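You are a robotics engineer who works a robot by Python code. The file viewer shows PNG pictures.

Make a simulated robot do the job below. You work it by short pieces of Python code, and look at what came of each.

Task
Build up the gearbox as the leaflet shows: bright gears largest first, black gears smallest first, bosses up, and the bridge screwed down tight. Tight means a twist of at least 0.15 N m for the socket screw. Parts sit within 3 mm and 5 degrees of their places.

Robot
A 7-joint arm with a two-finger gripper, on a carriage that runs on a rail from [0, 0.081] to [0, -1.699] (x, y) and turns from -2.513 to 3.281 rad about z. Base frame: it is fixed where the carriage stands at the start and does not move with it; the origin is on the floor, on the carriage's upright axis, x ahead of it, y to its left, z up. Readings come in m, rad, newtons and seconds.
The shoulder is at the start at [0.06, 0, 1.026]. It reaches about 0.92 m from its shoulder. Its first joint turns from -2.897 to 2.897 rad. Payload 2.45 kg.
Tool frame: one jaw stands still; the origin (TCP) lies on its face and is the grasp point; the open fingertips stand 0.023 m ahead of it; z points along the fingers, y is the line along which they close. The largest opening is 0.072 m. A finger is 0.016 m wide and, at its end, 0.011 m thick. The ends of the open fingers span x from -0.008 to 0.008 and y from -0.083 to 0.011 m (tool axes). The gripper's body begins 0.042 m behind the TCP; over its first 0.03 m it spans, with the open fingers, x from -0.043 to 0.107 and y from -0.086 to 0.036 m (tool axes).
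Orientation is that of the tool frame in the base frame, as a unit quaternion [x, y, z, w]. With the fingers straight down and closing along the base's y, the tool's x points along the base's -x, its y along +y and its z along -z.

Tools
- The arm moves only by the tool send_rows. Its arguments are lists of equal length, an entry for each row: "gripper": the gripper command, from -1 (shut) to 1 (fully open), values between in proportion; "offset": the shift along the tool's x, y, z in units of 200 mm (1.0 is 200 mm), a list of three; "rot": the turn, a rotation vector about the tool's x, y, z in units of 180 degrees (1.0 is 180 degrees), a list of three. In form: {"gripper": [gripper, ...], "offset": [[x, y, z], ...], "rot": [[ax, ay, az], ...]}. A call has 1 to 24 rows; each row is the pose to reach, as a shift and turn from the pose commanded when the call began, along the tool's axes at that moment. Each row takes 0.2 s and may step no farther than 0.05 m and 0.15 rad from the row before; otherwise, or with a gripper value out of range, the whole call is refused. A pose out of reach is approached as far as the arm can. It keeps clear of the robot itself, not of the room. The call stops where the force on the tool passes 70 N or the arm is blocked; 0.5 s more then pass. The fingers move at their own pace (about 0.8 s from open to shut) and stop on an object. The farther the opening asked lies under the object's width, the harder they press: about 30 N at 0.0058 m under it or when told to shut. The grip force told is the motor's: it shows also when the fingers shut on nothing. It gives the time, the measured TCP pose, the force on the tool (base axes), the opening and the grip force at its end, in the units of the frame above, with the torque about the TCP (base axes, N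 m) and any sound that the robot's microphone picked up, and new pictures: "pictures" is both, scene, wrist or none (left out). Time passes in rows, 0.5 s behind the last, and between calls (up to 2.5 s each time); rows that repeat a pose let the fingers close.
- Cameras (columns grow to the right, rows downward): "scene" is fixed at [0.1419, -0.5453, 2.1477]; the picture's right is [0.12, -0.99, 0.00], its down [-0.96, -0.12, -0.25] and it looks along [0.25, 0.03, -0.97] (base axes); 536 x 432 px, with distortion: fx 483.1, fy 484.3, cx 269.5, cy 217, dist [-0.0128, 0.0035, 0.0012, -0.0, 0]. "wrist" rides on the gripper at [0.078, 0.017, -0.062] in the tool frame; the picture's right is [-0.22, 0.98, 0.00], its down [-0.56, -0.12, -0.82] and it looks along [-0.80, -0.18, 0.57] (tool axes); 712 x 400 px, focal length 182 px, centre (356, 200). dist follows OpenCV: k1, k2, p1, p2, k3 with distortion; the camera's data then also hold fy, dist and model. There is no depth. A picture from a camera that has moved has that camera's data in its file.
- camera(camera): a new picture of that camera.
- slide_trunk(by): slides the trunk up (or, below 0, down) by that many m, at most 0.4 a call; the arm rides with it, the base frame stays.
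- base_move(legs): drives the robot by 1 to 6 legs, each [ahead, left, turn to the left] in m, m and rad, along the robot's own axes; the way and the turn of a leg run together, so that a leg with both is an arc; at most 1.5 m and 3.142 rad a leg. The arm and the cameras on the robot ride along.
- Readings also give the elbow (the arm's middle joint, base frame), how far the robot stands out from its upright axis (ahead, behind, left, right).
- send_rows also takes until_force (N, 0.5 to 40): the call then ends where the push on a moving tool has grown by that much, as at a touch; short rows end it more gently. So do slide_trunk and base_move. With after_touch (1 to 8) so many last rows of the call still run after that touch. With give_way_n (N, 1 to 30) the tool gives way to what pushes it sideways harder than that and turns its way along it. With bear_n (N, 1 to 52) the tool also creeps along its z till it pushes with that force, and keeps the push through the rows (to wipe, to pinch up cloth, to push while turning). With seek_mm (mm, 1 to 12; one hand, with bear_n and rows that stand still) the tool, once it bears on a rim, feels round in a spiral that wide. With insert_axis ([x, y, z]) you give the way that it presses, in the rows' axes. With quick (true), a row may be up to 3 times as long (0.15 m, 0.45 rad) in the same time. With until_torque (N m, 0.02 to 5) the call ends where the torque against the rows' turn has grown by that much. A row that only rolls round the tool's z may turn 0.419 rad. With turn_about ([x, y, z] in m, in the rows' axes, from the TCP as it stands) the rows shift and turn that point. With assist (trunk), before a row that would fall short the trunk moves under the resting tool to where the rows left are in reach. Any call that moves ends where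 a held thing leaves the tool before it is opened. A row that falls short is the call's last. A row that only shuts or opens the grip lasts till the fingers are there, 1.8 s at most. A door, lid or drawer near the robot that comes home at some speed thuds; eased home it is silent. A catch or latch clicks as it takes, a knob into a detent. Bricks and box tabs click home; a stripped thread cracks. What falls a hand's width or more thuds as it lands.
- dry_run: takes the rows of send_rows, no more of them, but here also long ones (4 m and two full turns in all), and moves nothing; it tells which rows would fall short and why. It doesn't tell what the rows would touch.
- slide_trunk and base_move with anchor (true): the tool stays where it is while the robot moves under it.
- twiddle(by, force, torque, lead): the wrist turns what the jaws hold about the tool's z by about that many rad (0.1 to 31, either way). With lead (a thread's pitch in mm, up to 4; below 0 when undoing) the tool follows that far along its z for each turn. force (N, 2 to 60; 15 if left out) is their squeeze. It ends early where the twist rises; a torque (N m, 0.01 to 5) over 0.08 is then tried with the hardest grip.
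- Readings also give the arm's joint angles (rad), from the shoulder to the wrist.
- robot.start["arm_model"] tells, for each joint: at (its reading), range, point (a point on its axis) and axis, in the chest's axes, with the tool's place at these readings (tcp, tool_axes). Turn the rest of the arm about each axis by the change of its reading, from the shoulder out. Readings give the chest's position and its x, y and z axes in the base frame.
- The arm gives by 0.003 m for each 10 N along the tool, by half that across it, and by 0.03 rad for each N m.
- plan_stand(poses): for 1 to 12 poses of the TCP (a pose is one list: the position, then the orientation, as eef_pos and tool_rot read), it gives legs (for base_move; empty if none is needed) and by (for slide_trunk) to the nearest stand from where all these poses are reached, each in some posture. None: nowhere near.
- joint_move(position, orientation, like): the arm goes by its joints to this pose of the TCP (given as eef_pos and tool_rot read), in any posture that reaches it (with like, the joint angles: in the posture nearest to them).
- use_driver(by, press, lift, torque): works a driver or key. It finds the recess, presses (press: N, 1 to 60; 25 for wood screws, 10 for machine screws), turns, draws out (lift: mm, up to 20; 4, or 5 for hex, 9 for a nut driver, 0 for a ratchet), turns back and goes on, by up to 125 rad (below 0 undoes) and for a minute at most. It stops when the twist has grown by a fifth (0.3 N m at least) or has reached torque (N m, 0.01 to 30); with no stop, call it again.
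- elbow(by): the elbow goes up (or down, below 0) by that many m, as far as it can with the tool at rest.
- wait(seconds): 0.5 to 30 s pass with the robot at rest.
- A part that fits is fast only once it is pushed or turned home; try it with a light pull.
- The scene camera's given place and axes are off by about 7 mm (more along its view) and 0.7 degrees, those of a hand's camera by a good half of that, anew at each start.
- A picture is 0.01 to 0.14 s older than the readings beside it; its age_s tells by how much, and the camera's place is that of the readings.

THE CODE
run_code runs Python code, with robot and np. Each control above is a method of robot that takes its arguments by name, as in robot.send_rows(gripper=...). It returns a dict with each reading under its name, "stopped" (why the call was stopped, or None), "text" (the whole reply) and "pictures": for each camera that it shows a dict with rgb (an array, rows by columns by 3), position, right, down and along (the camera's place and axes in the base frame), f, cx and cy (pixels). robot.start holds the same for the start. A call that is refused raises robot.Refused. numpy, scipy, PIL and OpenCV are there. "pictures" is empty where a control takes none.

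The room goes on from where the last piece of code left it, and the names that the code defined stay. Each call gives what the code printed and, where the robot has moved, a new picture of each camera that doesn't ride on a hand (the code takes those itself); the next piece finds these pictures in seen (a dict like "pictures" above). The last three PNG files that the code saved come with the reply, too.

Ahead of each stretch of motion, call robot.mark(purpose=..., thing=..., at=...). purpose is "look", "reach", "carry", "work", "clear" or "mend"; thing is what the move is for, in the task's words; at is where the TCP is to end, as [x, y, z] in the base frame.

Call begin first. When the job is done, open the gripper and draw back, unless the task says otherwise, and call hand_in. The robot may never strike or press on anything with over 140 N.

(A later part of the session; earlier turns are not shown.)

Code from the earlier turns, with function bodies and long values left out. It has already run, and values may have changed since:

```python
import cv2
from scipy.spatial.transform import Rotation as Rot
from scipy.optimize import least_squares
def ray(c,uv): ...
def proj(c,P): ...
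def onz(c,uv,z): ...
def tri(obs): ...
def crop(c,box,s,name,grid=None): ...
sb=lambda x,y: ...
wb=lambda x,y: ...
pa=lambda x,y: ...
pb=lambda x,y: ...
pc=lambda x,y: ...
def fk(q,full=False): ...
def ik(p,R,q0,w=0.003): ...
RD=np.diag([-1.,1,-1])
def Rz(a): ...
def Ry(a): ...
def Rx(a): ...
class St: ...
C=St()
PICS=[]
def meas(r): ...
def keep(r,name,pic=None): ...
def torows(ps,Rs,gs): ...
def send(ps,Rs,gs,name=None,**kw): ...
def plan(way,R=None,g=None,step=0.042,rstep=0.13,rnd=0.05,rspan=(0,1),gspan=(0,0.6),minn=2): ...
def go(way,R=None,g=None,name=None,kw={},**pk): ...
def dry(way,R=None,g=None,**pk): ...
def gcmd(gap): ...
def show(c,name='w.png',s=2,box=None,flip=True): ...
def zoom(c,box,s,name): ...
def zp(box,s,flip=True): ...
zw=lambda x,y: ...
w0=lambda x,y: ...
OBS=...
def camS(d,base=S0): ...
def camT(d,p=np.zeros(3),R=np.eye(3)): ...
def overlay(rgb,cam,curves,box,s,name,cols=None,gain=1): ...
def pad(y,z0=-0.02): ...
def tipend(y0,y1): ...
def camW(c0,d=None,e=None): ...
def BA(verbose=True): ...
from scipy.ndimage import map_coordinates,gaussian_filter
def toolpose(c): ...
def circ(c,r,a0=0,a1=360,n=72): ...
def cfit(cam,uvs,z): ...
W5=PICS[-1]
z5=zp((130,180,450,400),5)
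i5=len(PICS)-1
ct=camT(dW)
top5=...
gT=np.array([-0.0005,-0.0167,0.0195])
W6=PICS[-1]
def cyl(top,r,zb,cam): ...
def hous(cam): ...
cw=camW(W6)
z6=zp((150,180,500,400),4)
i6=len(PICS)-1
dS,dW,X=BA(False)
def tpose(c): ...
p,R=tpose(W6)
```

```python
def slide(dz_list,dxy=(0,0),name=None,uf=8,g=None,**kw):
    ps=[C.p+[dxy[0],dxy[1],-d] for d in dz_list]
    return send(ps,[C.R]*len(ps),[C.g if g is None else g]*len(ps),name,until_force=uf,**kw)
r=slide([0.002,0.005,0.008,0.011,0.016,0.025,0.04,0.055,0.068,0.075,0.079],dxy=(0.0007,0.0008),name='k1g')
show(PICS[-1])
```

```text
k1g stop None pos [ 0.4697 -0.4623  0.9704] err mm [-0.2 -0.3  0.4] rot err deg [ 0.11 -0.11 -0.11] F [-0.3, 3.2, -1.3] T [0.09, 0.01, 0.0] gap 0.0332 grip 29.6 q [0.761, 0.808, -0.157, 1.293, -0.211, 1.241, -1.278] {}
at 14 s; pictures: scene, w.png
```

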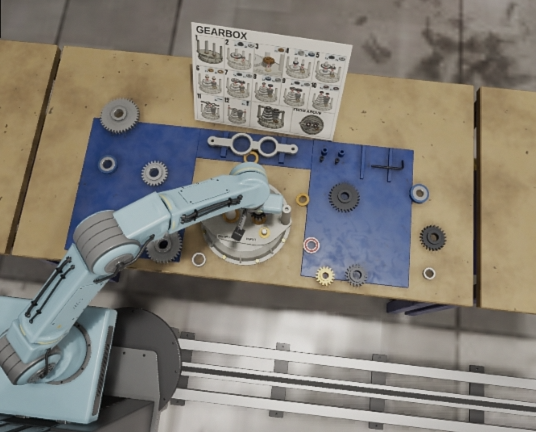

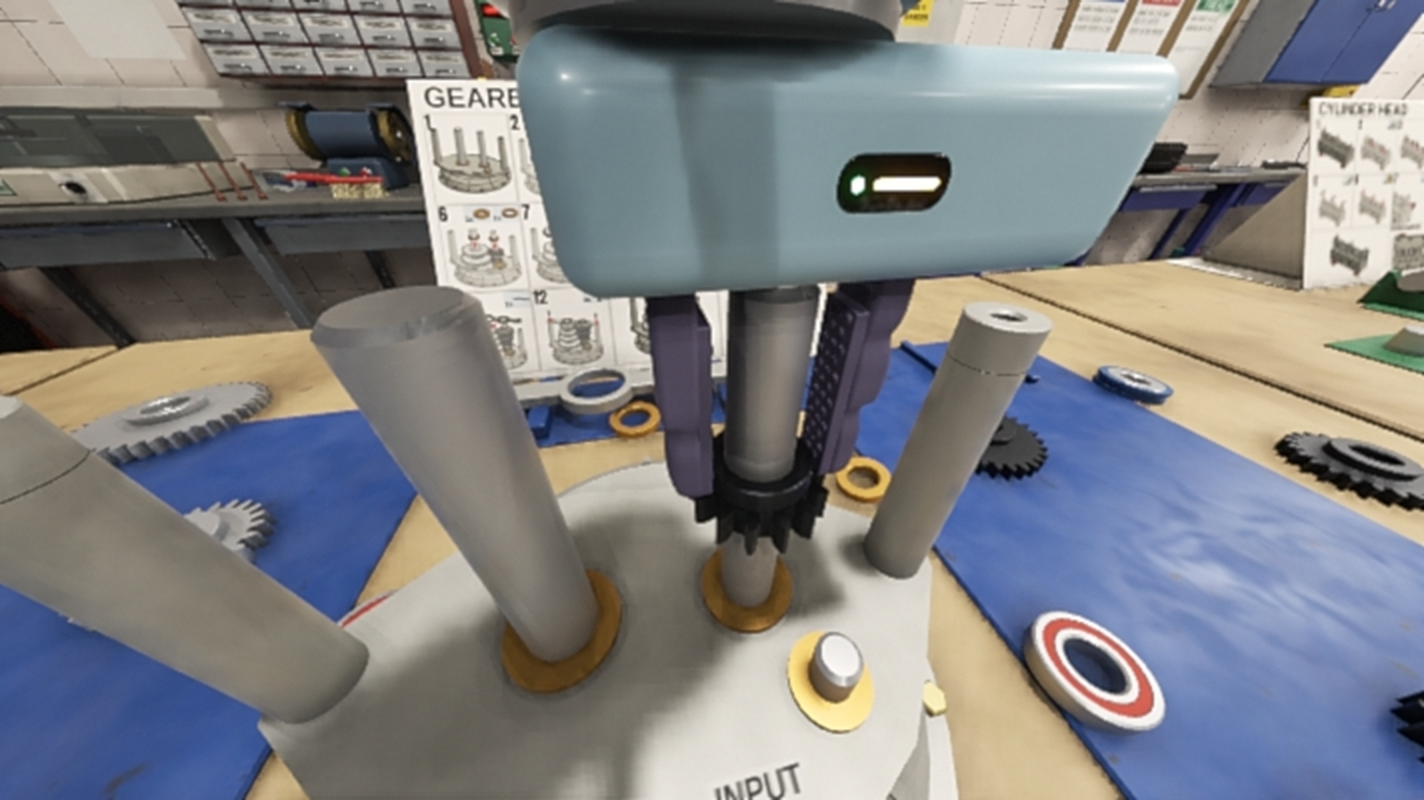

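```python
robot.mark(purpose='clear',thing='smallest black gear',at=[0.470,-0.4605,1.05])
p=C.p.copy()
r=send([p+[0,0.0005,-0.002],p+[0,0.0015,-0.002],p+[0,0.0018,-0.002]],[C.R]*3,[C.g,gcmd(0.042),gcmd(0.042)],name='k1h')
print(r['text'])
zoom(PICS[-1],(230,200,490,390),6,'a.png')
```

```text
k1h stop None pos [ 0.4696 -0.4616  0.9672] err mm [-0.3 -1.4 -0.8] rot err deg [0.   0.11 0.  ] F [-0.4, 0.9, 0.2] T [0.02, -0.04, -0.02] gap 0.0419 grip 0.1 q [0.757, 0.806, -0.157, 1.302, -0.206, 1.223, -1.269] {}
time_s: 14.8
eef_pos: [0.4696, -0.4616, 0.9672]
tool_rot: [0.0, 1.0, 0.0, -0.001]
contact_force: [-0.4, 0.9, 0.2]
torque: [0.02, -0.04, -0.02]
finger_gap: 0.0419
grip_force: 0.1
joint angles: [0.757, 0.806, -0.157, 1.302, -0.206, 1.223, -1.269]
elbow: [0.2888, -0.2245, 1.2803]
joints allow a turn about the tool's z of: [5.76, -2.094]
trunk travel left (down, up): [-0.509, 0.081]
robot x, y, heading: [0.0017, -0.0013, -0.001]
stands out: [0.531, 0.228, 0.291, 1.909]
chest position: [0.0006, -0.0005, 1.0263]
chest axes: [[1.0, 0.0, 0.0], [0.0, 1.0, -0.0001], [0.0, 0.0001, 1.0]]
at 15 s; pictures: scene, a.png
```

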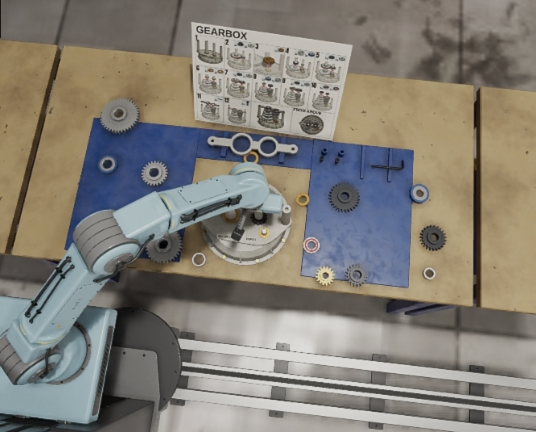

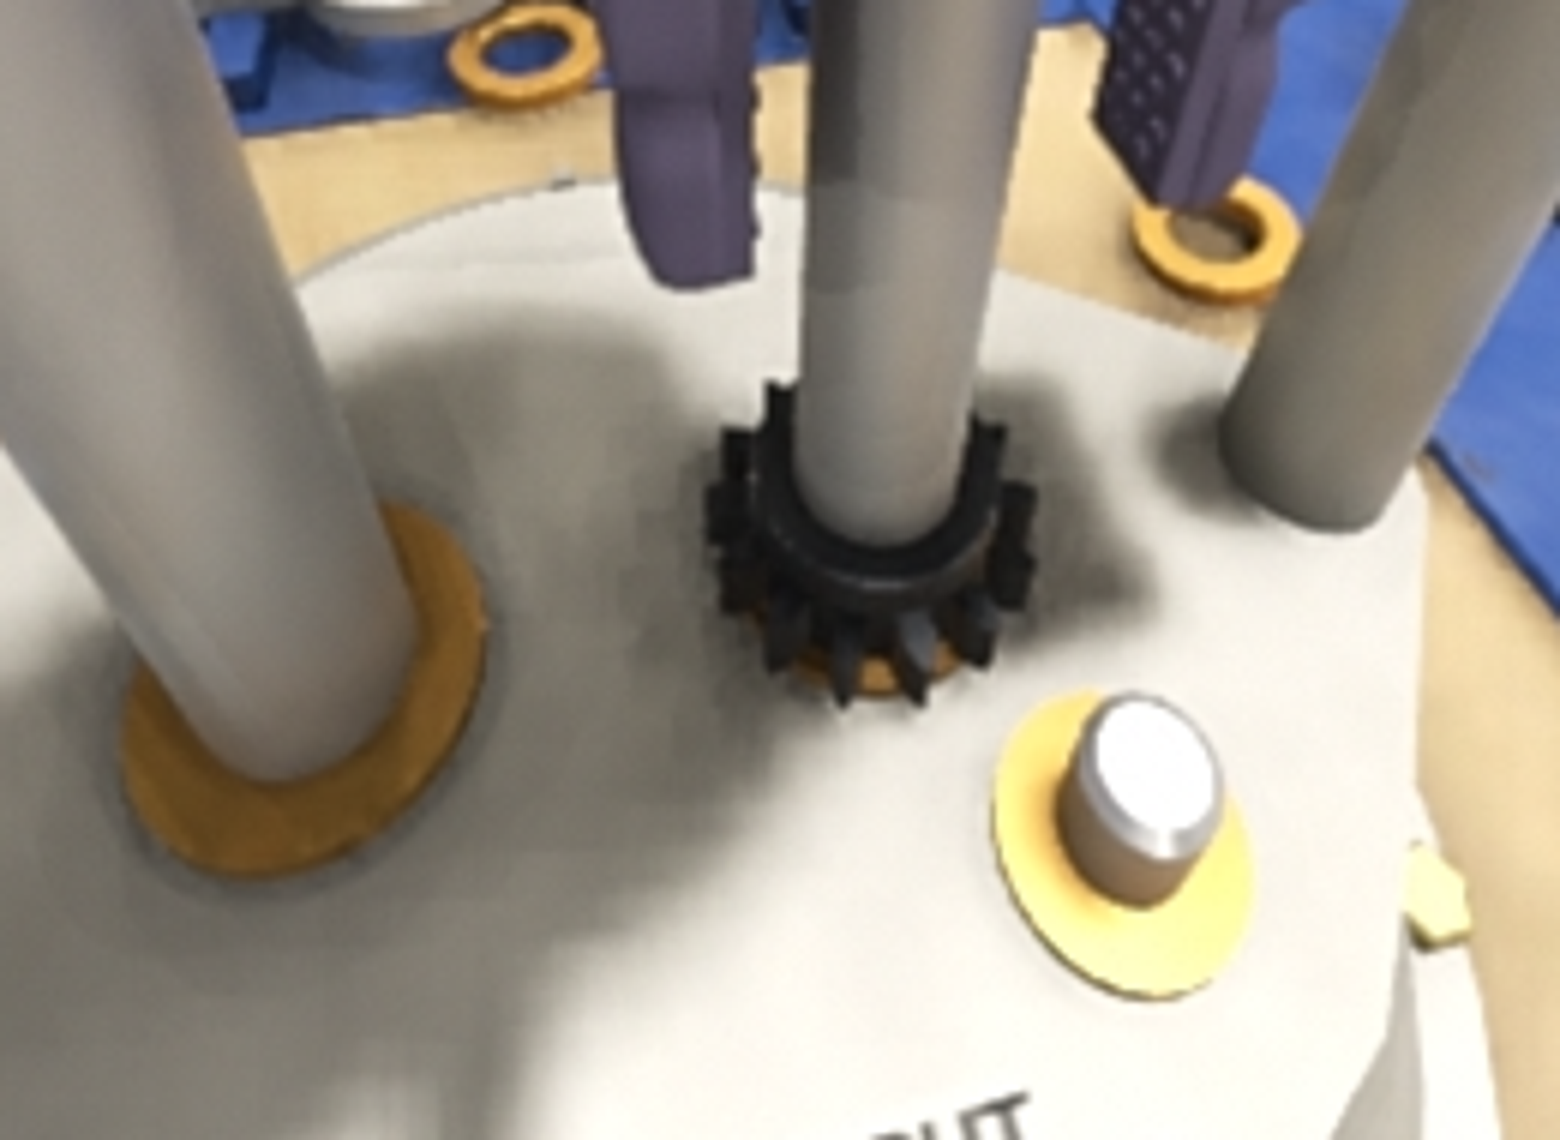

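```python
KPIC=PICS[-1]
robot.mark(purpose='reach',thing='largest bright gear',at=[0.750,-0.001,0.863])
way=[C.p+[0,0,0.105],[0.60,-0.26,1.05],[0.749,-0.001,0.96],[0.749,-0.001,0.895]]
dry(way,rnd=0.04)
r=go(way,g=gcmd(0.058),rnd=0.04,gspan=(0.25,0.7),name='b1a')
show(PICS[-1]); zoom(PICS[-1],(270,190,490,370),7,'a.png')
```

```text
18 every row is in reach
b1a stop None pos [ 0.7472 -0.0026  0.8939] err mm [-1.8 -1.6 -1.1] rot err deg [ 0.23  0.23 -0.11] F [-0.1, -0.1, 0.0] T [0.0, -0.01, 0.02] gap 0.0581 grip 0.1 q [-0.051, 1.098, -0.141, 0.913, -0.237, 1.347, -0.452] {}
at 19 s; pictures: scene, w.png, a.png
```

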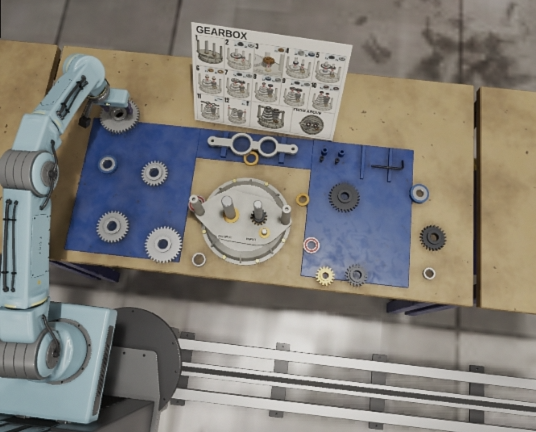

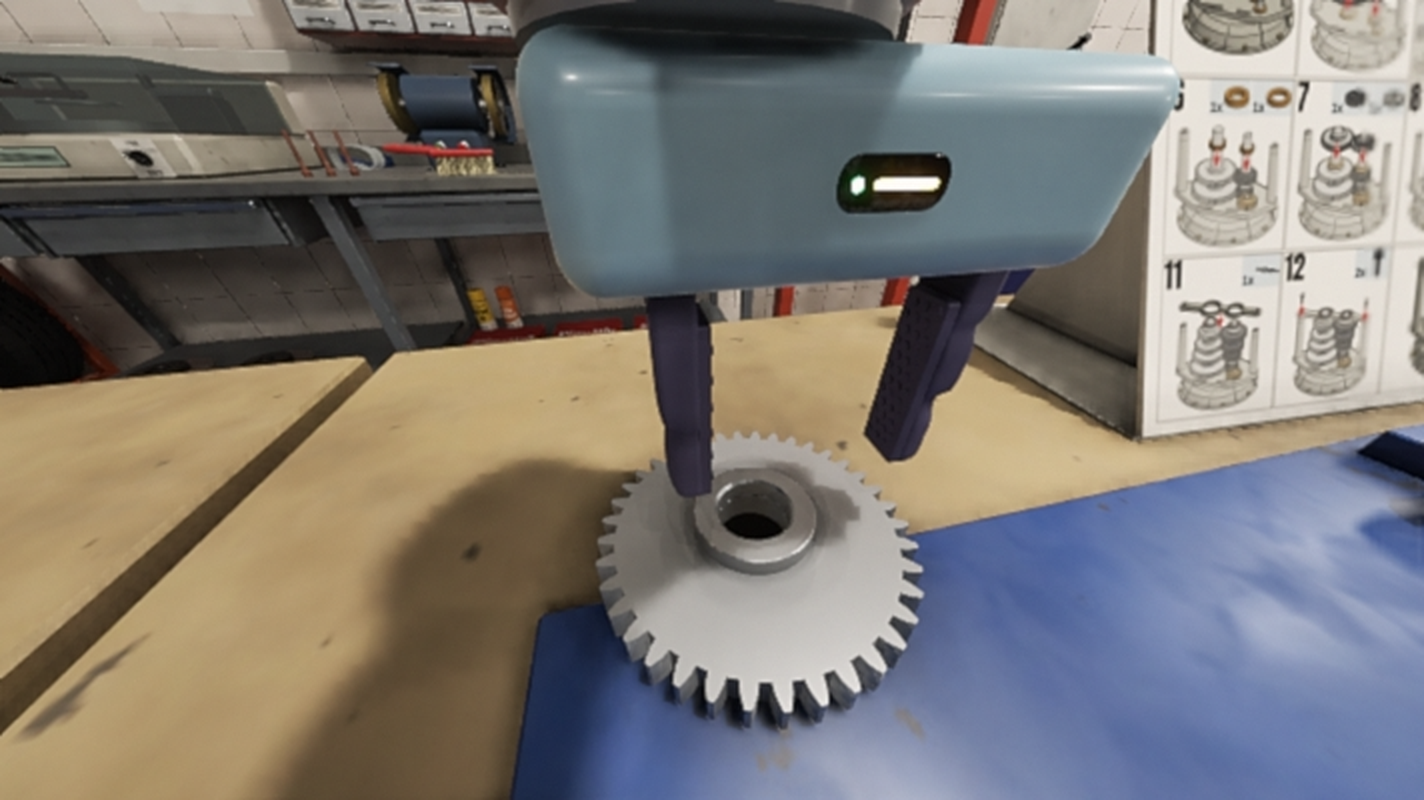

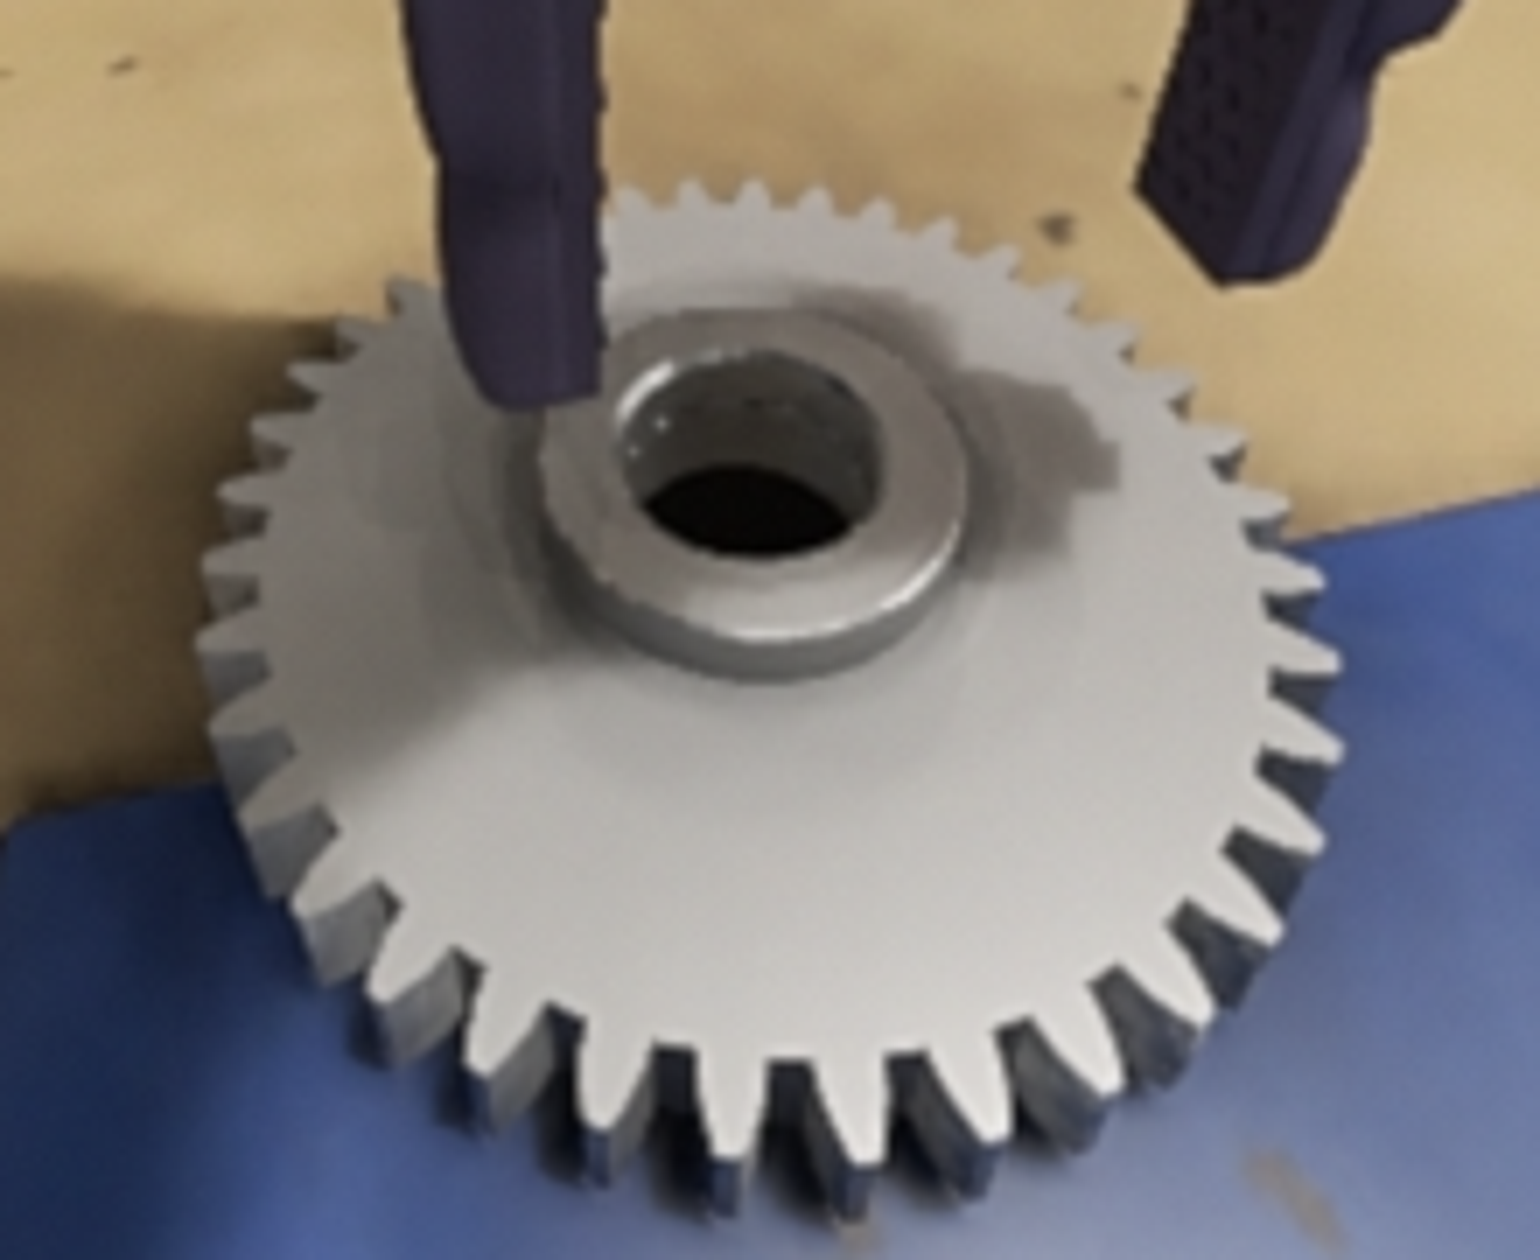

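```python
Wb=PICS[-1]; zb1=zp((270,190,490,370),7)
tips=[(392,283),(338,322),(290,371),(252,426),(219,491),(204,562),(199,640),(212,728),(246,822),(297,912),(377,995),(479,1070),(598,1126),(728,1158),(865,1162),(994,1139),(1112,1090),(1209,1023),(1277,937),(1323,845),(1342,750),(1340,660),(1322,575),(1285,499),(1240,432),(1190,377),(1135,325),(1075,283),(1013,246),(948,219),(885,199),(820,186),(756,180),(692,181),(628,188)]
tips=np.array([zb1(*p) for p in tips])
def gearfit(cam,tips,idx,N,x0,fix={},rings=[]):
    keys=['x','y','z','ax','ay','ph','R','hb','rb']; free=[k for k in keys if k not in fix and (rings or k not in('hb','rb'))]
    def un(v): d=dict(x0); d.update(zip(free,v)); d.update(fix); return d
    def f(v):
        d=un(v); a=d['ph']+np.array(idx)*2*np.pi/N; Rm=Rot.from_rotvec([d['ax'],d['ay'],0]).as_matrix(); c=np.array([d['x'],d['y'],d['z']])
        r=(proj(cam,c+d['R']*np.c_[np.cos(a),np.sin(a),0*a]@Rm.T)-tips).ravel()
        for k,uv in rings:
            D=ray(cam,uv); n=Rm[:,2]; cc=c+n*d['hb']*k; t=((cc-cam['position'])@n)/(D@n); P=cam['position']+D*t[:,None]
            r=np.r_[r,(np.linalg.norm(P-cc,axis=1)-d['rb'])*181/t]
        return r
    s=least_squares(f,[x0[k] for k in free],x_scale=0.001); d=un(s.x)
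    print({k:round(float(v),4) for k,v in d.items()},'rms',round(np.sqrt(np.mean(s.fun**2)),3)); return d
cw=camW(Wb)
rt=[zb1(*p) for p in [(538,452),(552,520),(600,580),(680,622),(770,645),(860,628),(930,575),(968,490),(950,410),(900,350),(820,315),(740,309),(660,320)]]
rb=[zb1(*p) for p in [(620,632),(690,668),(770,683),(850,668),(910,630)]]
for z in (0.834,0.836,0.838):
  for N in (38,):
    d=gearfit(cw,tips,np.arange(len(tips)),N,dict(x=.75,y=-.025,z=z,ax=0,ay=0,ph=1.0,R=.059,hb=.006,rb=.022),fix=dict(z=z),rings=[(1,rt),(0,rb)])
for N in (37,39): gearfit(cw,tips,np.arange(len(tips)),N,dict(x=.75,y=-.025,z=z,ax=0,ay=0,ph=1.0,R=.059),fix=dict(z=z))
print(tpose(Wb)[0],Wb['cp'])
```

```text
{'x': 0.7529, 'y': -0.021, 'z': 0.834, 'ax': -0.0092, 'ay': 0.0728, 'ph': 0.6624, 'R': 0.0598, 'hb': 0.0076, 'rb': 0.023} rms 0.432
{'x': 0.7515, 'y': -0.0204, 'z': 0.836, 'ax': -0.0092, 'ay': 0.0728, 'ph': 0.6624, 'R': 0.0588, 'hb': 0.0075, 'rb': 0.0226} rms 0.432
{'x': 0.7502, 'y': -0.0199, 'z': 0.838, 'ax': -0.0092, 'ay': 0.0728, 'ph': 0.6624, 'R': 0.0578, 'hb': 0.0074, 'rb': 0.0223} rms 0.432
{'x': 0.7488, 'y': -0.02, 'z': 0.838, 'ax': -0.0238, 'ay': 0.0764, 'ph': 0.5875, 'R': 0.0571} rms 1.631
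{'x': 0.7514, 'y': -0.0196, 'z': 0.838, 'ax': 0.0058, 'ay': 0.0697, 'ph': 0.7342, 'R': 0.0584} rms 1.59
[ 0.7476 -0.002   0.8943] [ 0.749 -0.001  0.895]
at 19 s; pictures: none, as the robot has not moved
```

```python
def gearcurves(d,N,t=0.012):
    Rm=Rot.from_rotvec([d['ax'],d['ay'],0]).as_matrix(); c=np.array([d['x'],d['y'],d['z']]); out=[]
    a=d['ph']+np.arange(N)*2*np.pi/N
    for x in a:
        u=np.array([np.cos(x),np.sin(x),0]); out.append(c+np.array([u*(d['R']-0.006),u*d['R'],u*d['R']-[0,0,t]])@Rm.T)
    out.append(c+circ([0,0,d['hb']],d['rb'])@Rm.T); out.append(c+circ([0,0,0],d['rb'])@Rm.T)
    return out
d=gearfit(cw,tips,np.arange(len(tips)),38,dict(x=.75,y=-.025,z=z,ax=0,ay=0,ph=1.0,R=.059,hb=.006,rb=.022),fix=dict(R=0.059),rings=[(1,rt),(0,rb)])
cv=gearcurves(d,38)
overlay(Wb['rgb'],cw,cv,(270,190,490,370),7,'a.png',cols=['red']*38+['lime']*2)
print(onz(cw,[zw(540,616),zw(600,602),zw(920,533),zw(1100,494),zw(1400,428),zw(512,790)],0.8245))
```

```text
{'x': 0.7518, 'y': -0.0205, 'z': 0.8356, 'ax': -0.0092, 'ay': 0.0728, 'ph': 0.6624, 'R': 0.059, 'hb': 0.0075, 'rb': 0.0227} rms 0.432
[[ 0.7388  0.0587  0.8245]
 [ 0.7392  0.0389  0.8245]
 [ 0.7395 -0.0892  0.8245]
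 [ 0.7399 -0.183   0.8245]
 [ 0.7412 -0.3965  0.8245]
 [ 0.6971  0.0588  0.8245]]
at 19 s; pictures: a.png
```

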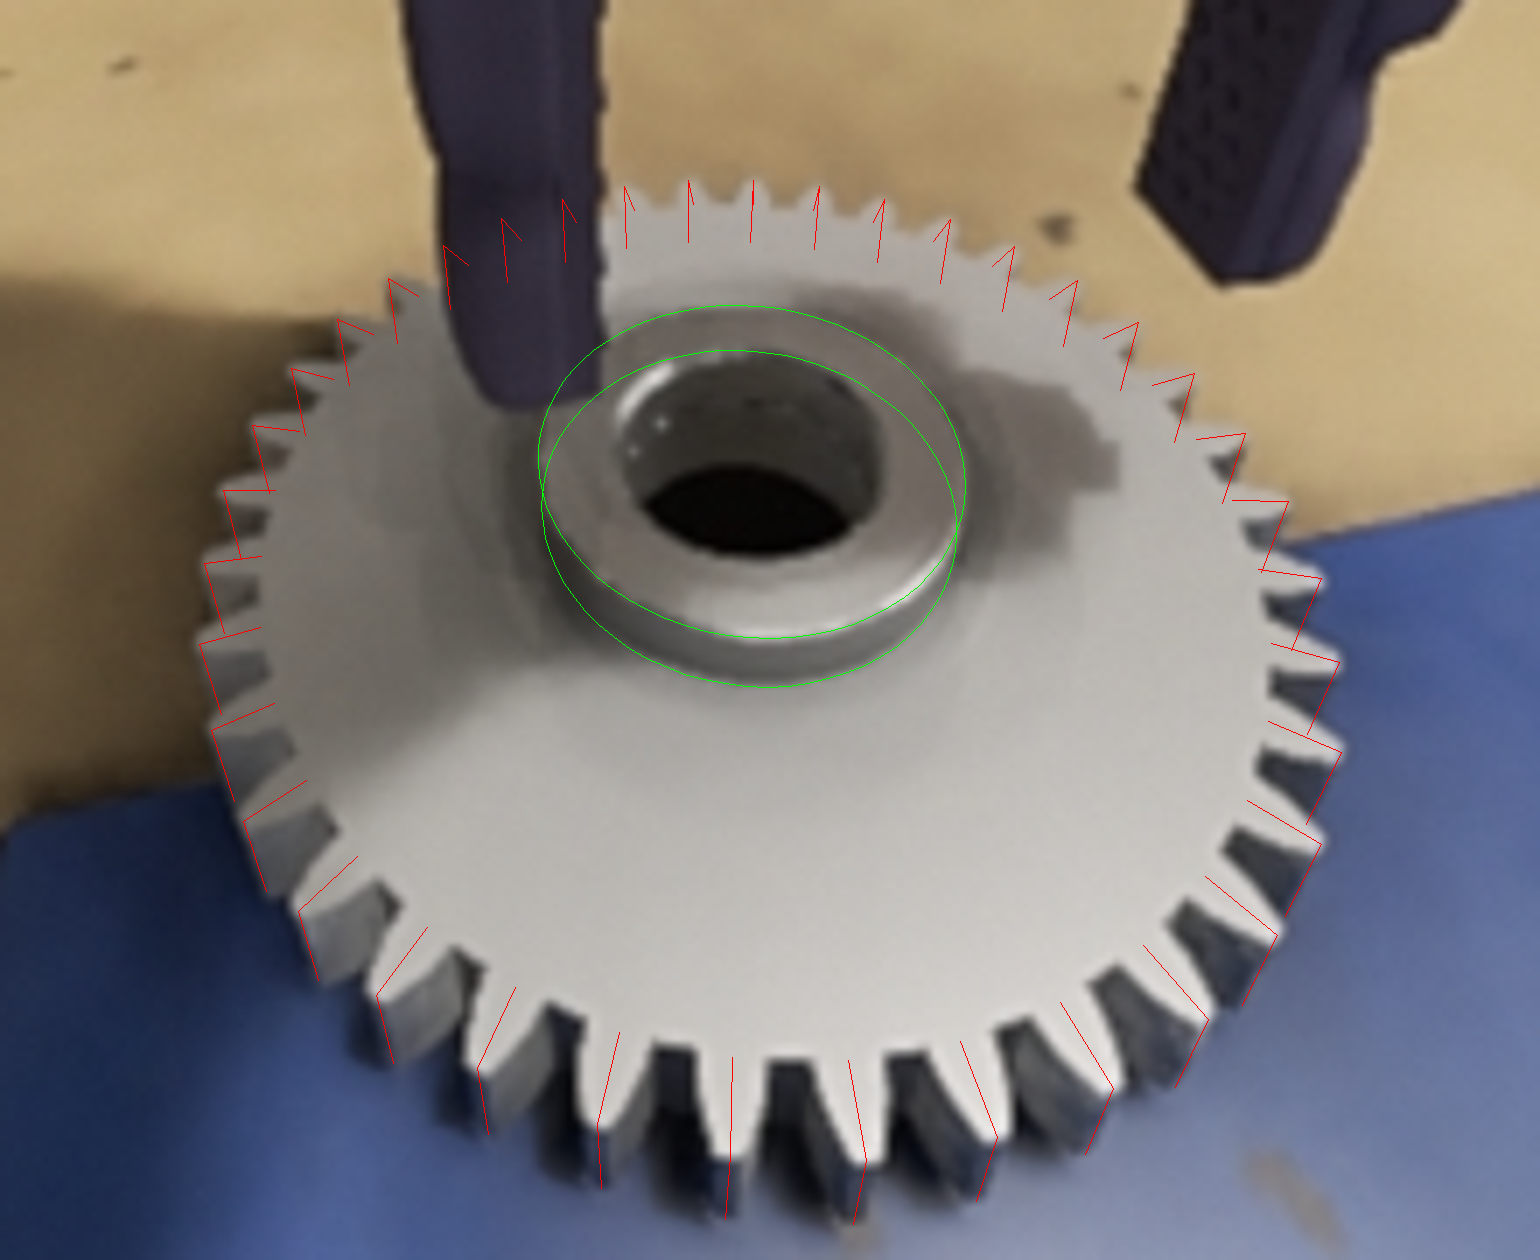

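```python
def grasp(pic,c,r,Rg,clear=0.0008,side=0.0013,name=None,xoff=0,step=0.016,squeeze=0.007,close=True):
    """c: centre at the level where the fingertips end, as measured in pic"""
    p0,R0=tpose(pic)
    tgt=np.array(c)+Rg@np.array([-xoff,r+side,-0.023-clear])+(pic['cp']-p0)
    up=-Rg[:,2]
    h=(C.p-tgt)@up
    ps,Rs,gs=plan([tgt+up*min(0.018,h*0.6),tgt],Rg,step=step,rnd=0.012,rspan=(0,0.6))
    if close:
        t2=tgt-Rg[:,1]*side*0.5
        ps+=[t2,t2]; Rs+=[Rg,Rg]; gs+=[gcmd(2*r+0.002),gcmd(max(2*r-squeeze,0))]
    return send(ps,Rs,gs,name)
Rg=Rot.from_rotvec([-0.004,0.066,0]).as_matrix()@RD
r=grasp(Wb,[0.7517,-0.0205,0.8358],0.0227,Rg,name='b1b')
zoom(PICS[-1],(240,150,530,380),5,'a.png')
```

```text
b1b stop None pos [0.7542 0.002  0.8595] err mm [-0.5 -2.  -0.7] rot err deg [-0.11 -0.11  0.  ] F [0.6, -3.1, 0.3] T [0.03, 0.0, 0.04] gap 0.0452 grip 29.8 q [-0.056, 1.213, -0.15, 0.766, -0.279, 1.464, -0.478] {}
at 21 s; pictures: scene, a.png
```

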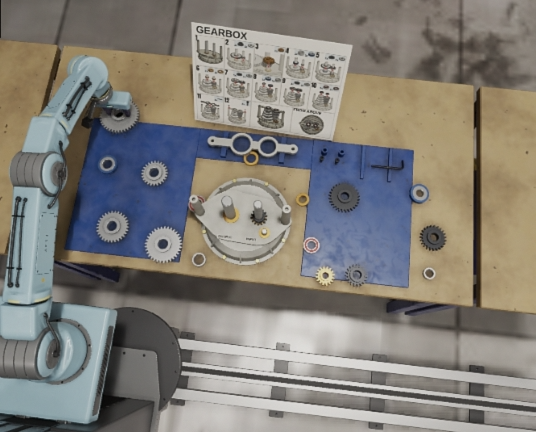

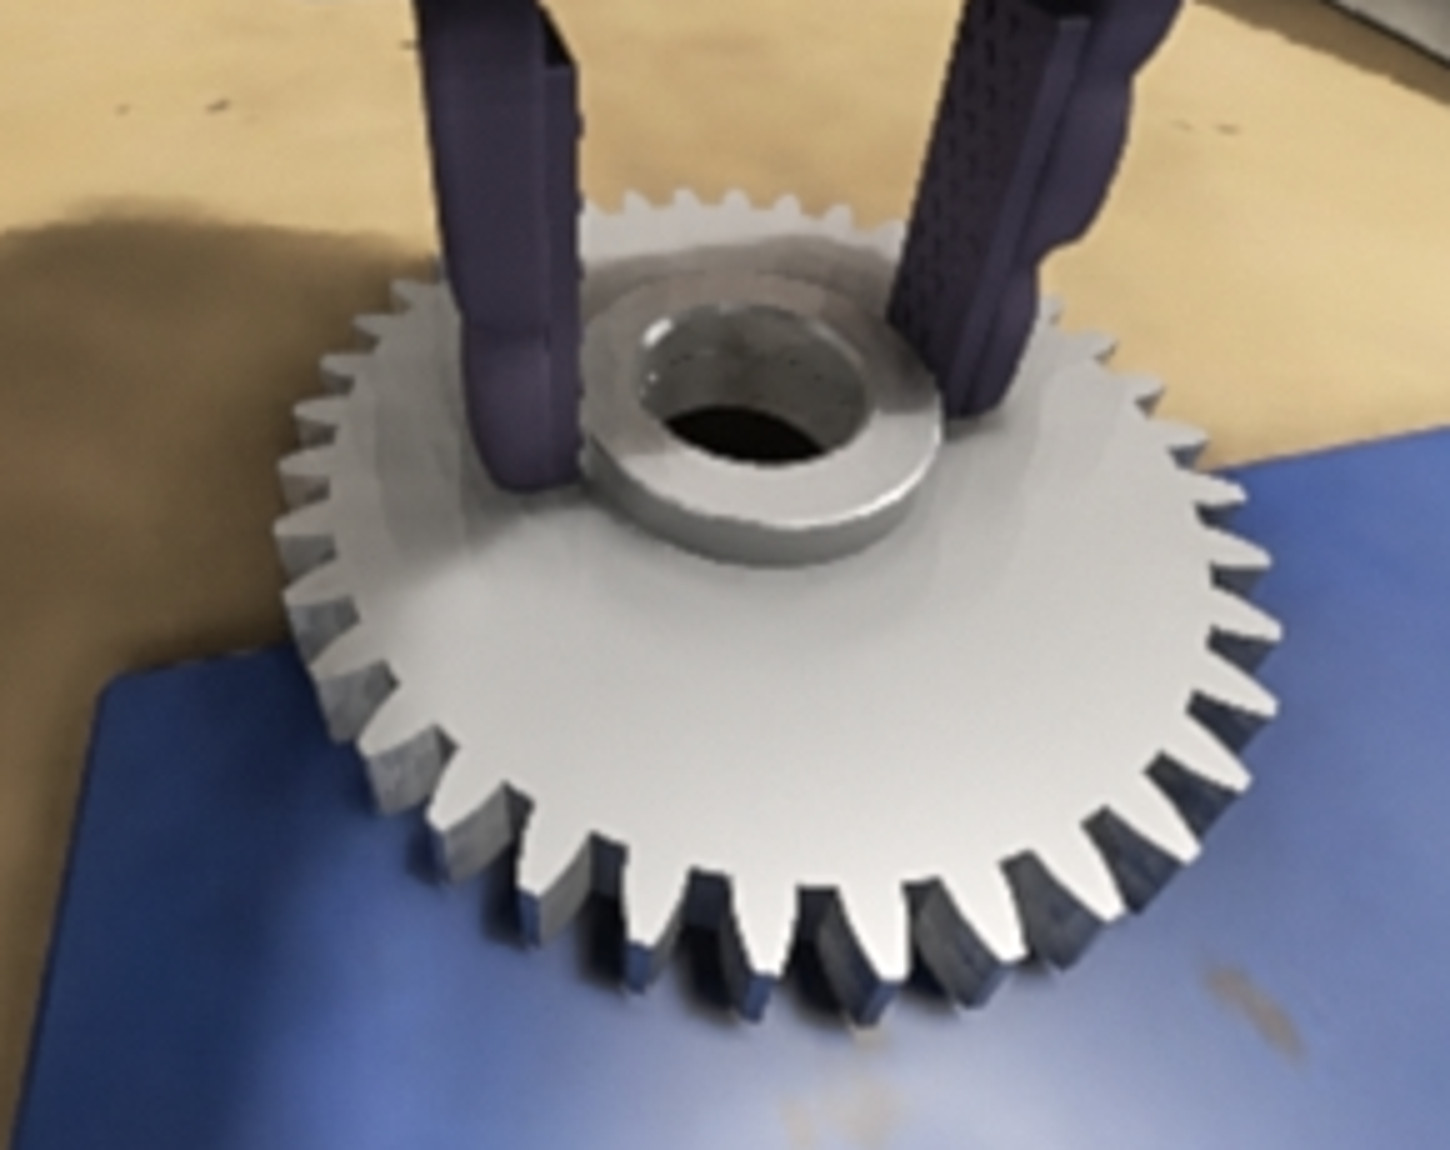

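```python
from scipy.optimize import minimize
MOD=0.003
def outline(N,ph,Rt=None,bl=0.0009):
    rp=MOD*N/2; Rt=Rt or rp+0.002; rr=rp-0.00375; rbse=rp*np.cos(np.radians(20))
    inv=lambda r:(lambda a:np.tan(a)-a)(np.arccos(np.minimum(rbse/r,1)))
    half=lambda r:(np.pi*MOD/4-bl/2)/rp+inv(rp)-inv(np.maximum(r,rbse))
    rs=np.linspace(rr,Rt,6); h=half(rs)
    a=np.r_[-np.pi/N,-h,0,h[::-1]]; r=np.r_[rr,rs,Rt,rs[::-1]]
    A=(ph+np.arange(N)[:,None]*2*np.pi/N+a).ravel(); Rr=np.tile(r,N)
    P=np.c_[Rr*np.cos(A),Rr*np.sin(A),0*A]; return np.r_[P,P[:1]]
def fingermask(gap):
    ct=camT(dW); m=np.zeros((400,712),np.uint8)
    for y0,y1 in((0.0,0.014),(-gap,-gap-0.014)):
        P=[[x,y+(0 if y==y0 or z>0 else np.sign(y1-y0)*0.008),z] for x in(-.009,.009) for y in(y0,y1) for z in(0.023,-0.045)]
        cv2.fillConvexPoly(m,cv2.convexHull(proj(ct,P).astype(np.int32)),1)
    m[256:,110:460]=1
    return cv2.dilate(m,np.ones((3,3),np.uint8))
def grads(rgb,sig,gam=0.5):
    a=(rgb/255.)**gam
    return [np.stack([gaussian_filter(a[...,k],sig,order=o) for k in range(3)],-1) for o in((0,1),(1,0))]
def edgescore(cam,G,P,mask=None,cap=0.08):
    uv=proj(cam,P); m=(uv[1:]+uv[:-1])/2; t=uv[1:]-uv[:-1]; L=np.linalg.norm(t,axis=1)+1e-9; n=np.c_[t[:,1],-t[:,0]]/L[:,None]
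    g=np.stack([map_coordinates(G[0][...,k],m.T[::-1],order=1)*n[:,0]+map_coordinates(G[1][...,k],m.T[::-1],order=1)*n[:,1] for k in range(3)],1)
    g=np.linalg.norm(g,axis=1); g=cap*np.tanh(g/cap)
    return g if mask is None else g*mask
def visible(cam,P,mask):
    uv=proj(cam,P); m=np.round((uv[1:]+uv[:-1])/2).astype(int); ok=(m[:,0]>1)&(m[:,0]<710)&(m[:,1]>1)&(m[:,1]<398)
    v=np.zeros(len(m)); v[ok]=1-mask[m[ok,1],m[ok,0]]; return v
def place(d,P): return np.array([d['x'],d['y'],d['z']])+P@Rot.from_rotvec([d.get('ax',0),d.get('ay',0),0]).as_matrix().T
def gmodel(d):
    out=[]
    if 'N' in d: out.append(place(d,outline(d['N'],d['ph'],d.get('R'))))
    if 'rb' in d: out.append(place(d,circ([0,0,d['hb']],d['rb'],n=90)))
    if 'ri' in d: out.append(place(d,circ([0,0,d['hb']],d['ri'],n=60)))
    return out
SC=dict(x=.001,y=.001,z=.001,ax=.02,ay=.02,ph=.02,R=.001,hb=.001,rb=.001,ri=.001)
def autofit(cam,rgb,d,free,mask,scan=True,sigs=(1.5,0.8),xy=0):
    d=dict(d)
    for si,sig in enumerate(sigs):
        G=grads(rgb,sig)
        vis=None
        def sc(dd,vis): return sum(edgescore(cam,G,P,v).sum() for P,v in zip(gmodel(dd),vis))
        if si==0 and scan:
            best=None
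            for dx in np.arange(-xy,xy+1)*0.0015:
              for dy in np.arange(-xy,xy+1)*0.0015:
                for ph in (np.linspace(0,2*np.pi/d['N'],10,endpoint=False) if 'N' in d and 'ph' in free else [d.get('ph',0)]):
                    dd={**d,'ph':ph,'x':d['x']+dx,'y':d['y']+dy}; s=sc(dd,[visible(cam,P,mask) for P in gmodel(dd)])
                    if best is None or s>best[0]: best=(s,dd)
            d=best[1]
        vis=[visible(cam,P,mask) for P in gmodel(d)]
        un=lambda v:{**d,**{k:d[k]+x*SC[k] for k,x in zip(free,v)}}
        n=len(free); r=minimize(lambda v:-sc(un(v),vis),np.zeros(n),method='Nelder-Mead',options=dict(initial_simplex=np.r_[np.zeros((1,n)),np.eye(n)*0.5],xatol=0.01,fatol=1e-3,maxiter=600))
        d=un(r.x)
    print({k:round(float(v),4) for k,v in d.items()}); return d
def viewfit(cam,rgb,curves,name='a.png',gain=1,pad=12,maxw=1100):
    uv=np.array([711,399])-np.concatenate([proj(cam,c) for c in curves]); lo=np.maximum(uv.min(0)-pad,0).astype(int); hi=np.minimum(uv.max(0)+pad,[712,400]).astype(int)
    s=int(max(2,min(10,maxw//(hi[0]-lo[0]),900//(hi[1]-lo[1])))); box=(int(lo[0]),int(lo[1]),int(hi[0]),int(hi[1])); overlay(rgb,cam,curves,box,s,name,gain=gain); print(name,box,s); return zp(box,s)
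cD=camT(dW,np.zeros(3),RD); Wg=PICS[-1]
dB1=autofit(cD,Wg['rgb'],dict(x=0,y=-.0227,z=-.0238,ax=0,ay=0,ph=0,N=38,R=.059,hb=.0075,rb=.0225),['x','y','z','ax','ay','ph'],fingermask(.0452))
viewfit(cD,Wg['rgb'],gmodel(dB1))
ck=camW(KPIC)
def shaftmask(cam,top,r,zb,m=None):
    m=np.zeros((400,712),np.uint8) if m is None else m
    zt=min(top[2],cam['position'][2]-0.03)
    P=np.r_[circ([top[0],top[1],zt],r,n=24),circ([top[0],top[1],zb],r,n=24)]
    cv2.fillConvexPoly(m,cv2.convexHull(np.clip(proj(cam,P),-3000,3000).astype(np.int32)),1); return m
mk=shaftmask(ck,X['shR'],.0115,.892,fingermask(.042))
dK1=autofit(ck,KPIC['rgb'],dict(x=.470,y=-.4798,z=.884,ph=0,N=14,R=.023,hb=.0075,rb=.0165),['x','y','ph'],mk,xy=1)
viewfit(ck,KPIC['rgb'],gmodel(dK1)+[gmodel(dK1)[0]-[0,0,.012]],'b.png',gain=2)
```

```text
{'x': -0.0009, 'y': -0.0232, 'z': -0.0251, 'ax': 0.0042, 'ay': 0.0047, 'ph': 0.0002, 'N': 38.0, 'R': 0.059, 'hb': 0.0075, 'rb': 0.0225}
a.png (282, 175, 507, 356) 4
{'x': 0.4707, 'y': -0.4782, 'z': 0.884, 'ph': 0.0346, 'N': 14.0, 'R': 0.023, 'hb': 0.0075, 'rb': 0.0165}
b.png (334, 247, 413, 330) 10
at 21 s; pictures: a.png, b.png
```

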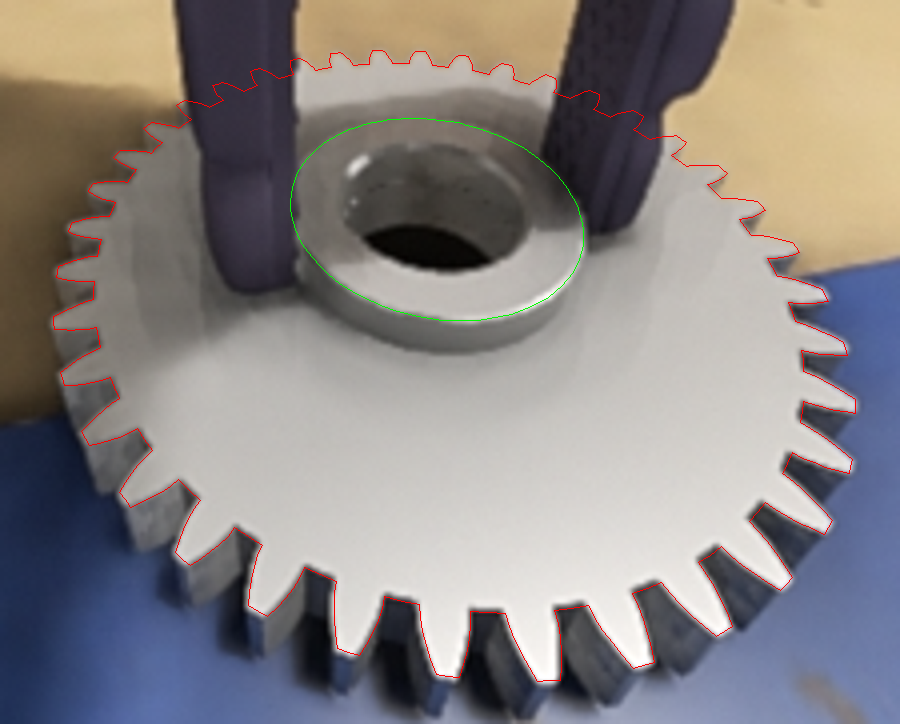

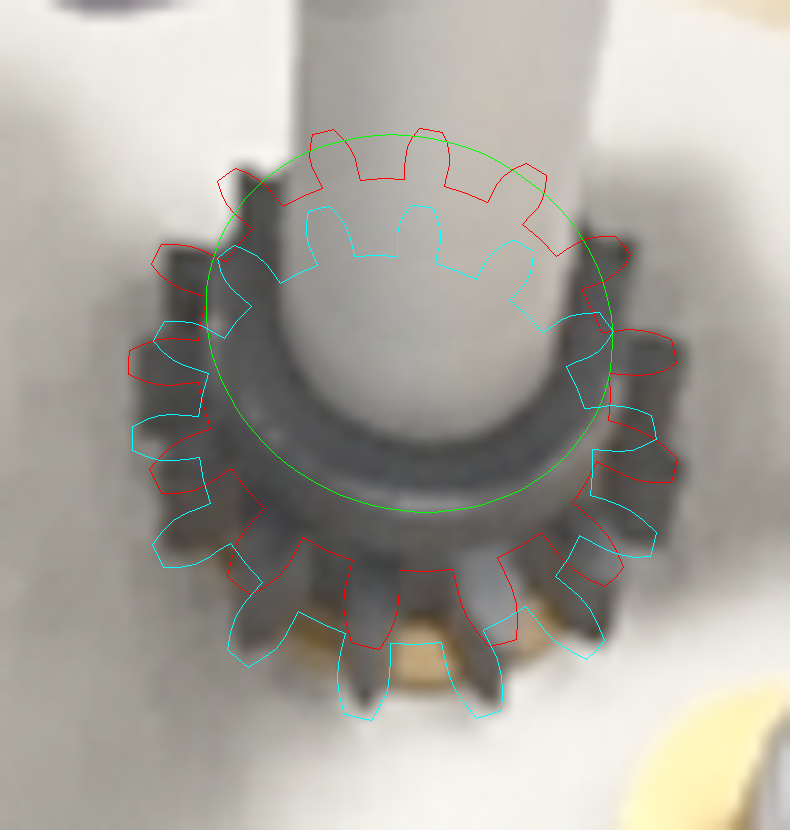

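```python
def phasefit(cam,N,c,R,tops,bots,t=0.012):
    c=np.array(c,float)
    def pts(z): return np.r_[onz(cam,tops,z) if len(tops) else np.zeros((0,3)),onz(cam,bots,z-t) if len(bots) else np.zeros((0,3))][:,:2]
    P=pts(c[2]); a=np.arctan2(*(P-c[:2]).T[::-1]); ph=np.angle(np.exp(1j*N*a).sum())/N; k=np.round((a-ph)*N/2/np.pi)
    def f(v):
        A=v[2]+k*2*np.pi/N; return (P-v[:2]-v[3]*np.c_[np.cos(A),np.sin(A)]).ravel()
    s=least_squares(f,[c[0],c[1],ph,R]); print('xy',s.x[:2],'ph',s.x[2],'R',s.x[3],'rms mm',1e3*np.sqrt(np.mean(s.fun**2))); return s.x[2]
zk=zp((334,247,413,330),10)
phK1=phasefit(ck,14,[.47,-.479,.884],.023,[zk(*p) for p in[(170,248),(240,168),(632,242),(684,344),(686,462),(137,358)]],[zk(*p) for p in[(365,708),(493,703),(603,643),(247,655),(167,553)]])
def meshphase(cA,NA,phA,cB,NB):
    """tooth phase B needs so as to mesh with A"""
    th=np.arctan2(cB[1]-cA[1],cB[0]-cA[0]); u=(phA-th)*NA/(2*np.pi)
    return th+np.pi+(0.5-u)*2*np.pi/NB
def wrap(a,per): return (a+per/2)%per-per/2
need=meshphase(X['shR'],14,phK1,X['shL'],38); yaw=wrap(need-dB1['ph'],2*np.pi/38); print(np.degrees(yaw))
```

```text
xy [ 0.471  -0.4792] ph 0.031249877858911937 R 0.02299060149258096 rms mm 0.2178094926511426
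-4.443084832251388
at 21 s; pictures: none, as the robot has not moved
```

```python
def over(sh,d,Rn,zbot,t=0.012):
    """TCP pose that puts the held part (fit d in the down frame) on the axis sh with its underside at zbot"""
    return np.array([sh[0],sh[1],zbot])-Rn@RD.T@np.array([d['x'],d['y'],d['z']-t])
Rn=Rz(np.degrees(yaw))@RD
dB1['y']=-0.0228
tg=over(X['shL'],dB1,Rn,1.006+0.010)
robot.mark(purpose='carry',thing='largest bright gear',at=[float(tg[0]),float(tg[1]),0.969])
r=go([C.p+[0,0,0.10],[0.57,-0.25,1.075],tg+[0,0,0.02],tg],Rn,rnd=0.05,rspan=(0.08,0.7),name='b1c')
Wc=PICS[-1]; cw=camW(Wc)
overlay(Wc['rgb'],cw,hous(cw),(150,150,600,400),3,'a.png')
d=autofit(cD,Wc['rgb'],dB1,['x','y','z','ax','ay','ph'],fingermask(.0452),scan=False)
```

```text
b1c stop None pos [ 0.4727 -0.38    1.0505] err mm [ 0.5 -1.4 -2.6] rot err deg [ 0.46 -0.02 -0.03] F [0.2, 0.2, -8.8] T [0.23, -0.05, -0.01] gap 0.0452 grip 29.0 q [0.597, 0.59, -0.237, 1.456, -0.218, 1.318, -1.155] {}
{'x': -0.0009, 'y': -0.0232, 'z': -0.0253, 'ax': -0.0012, 'ay': 0.0038, 'ph': -0.0036, 'N': 38.0, 'R': 0.059, 'hb': 0.0075, 'rb': 0.0225}
at 25 s; pictures: scene, a.png
```

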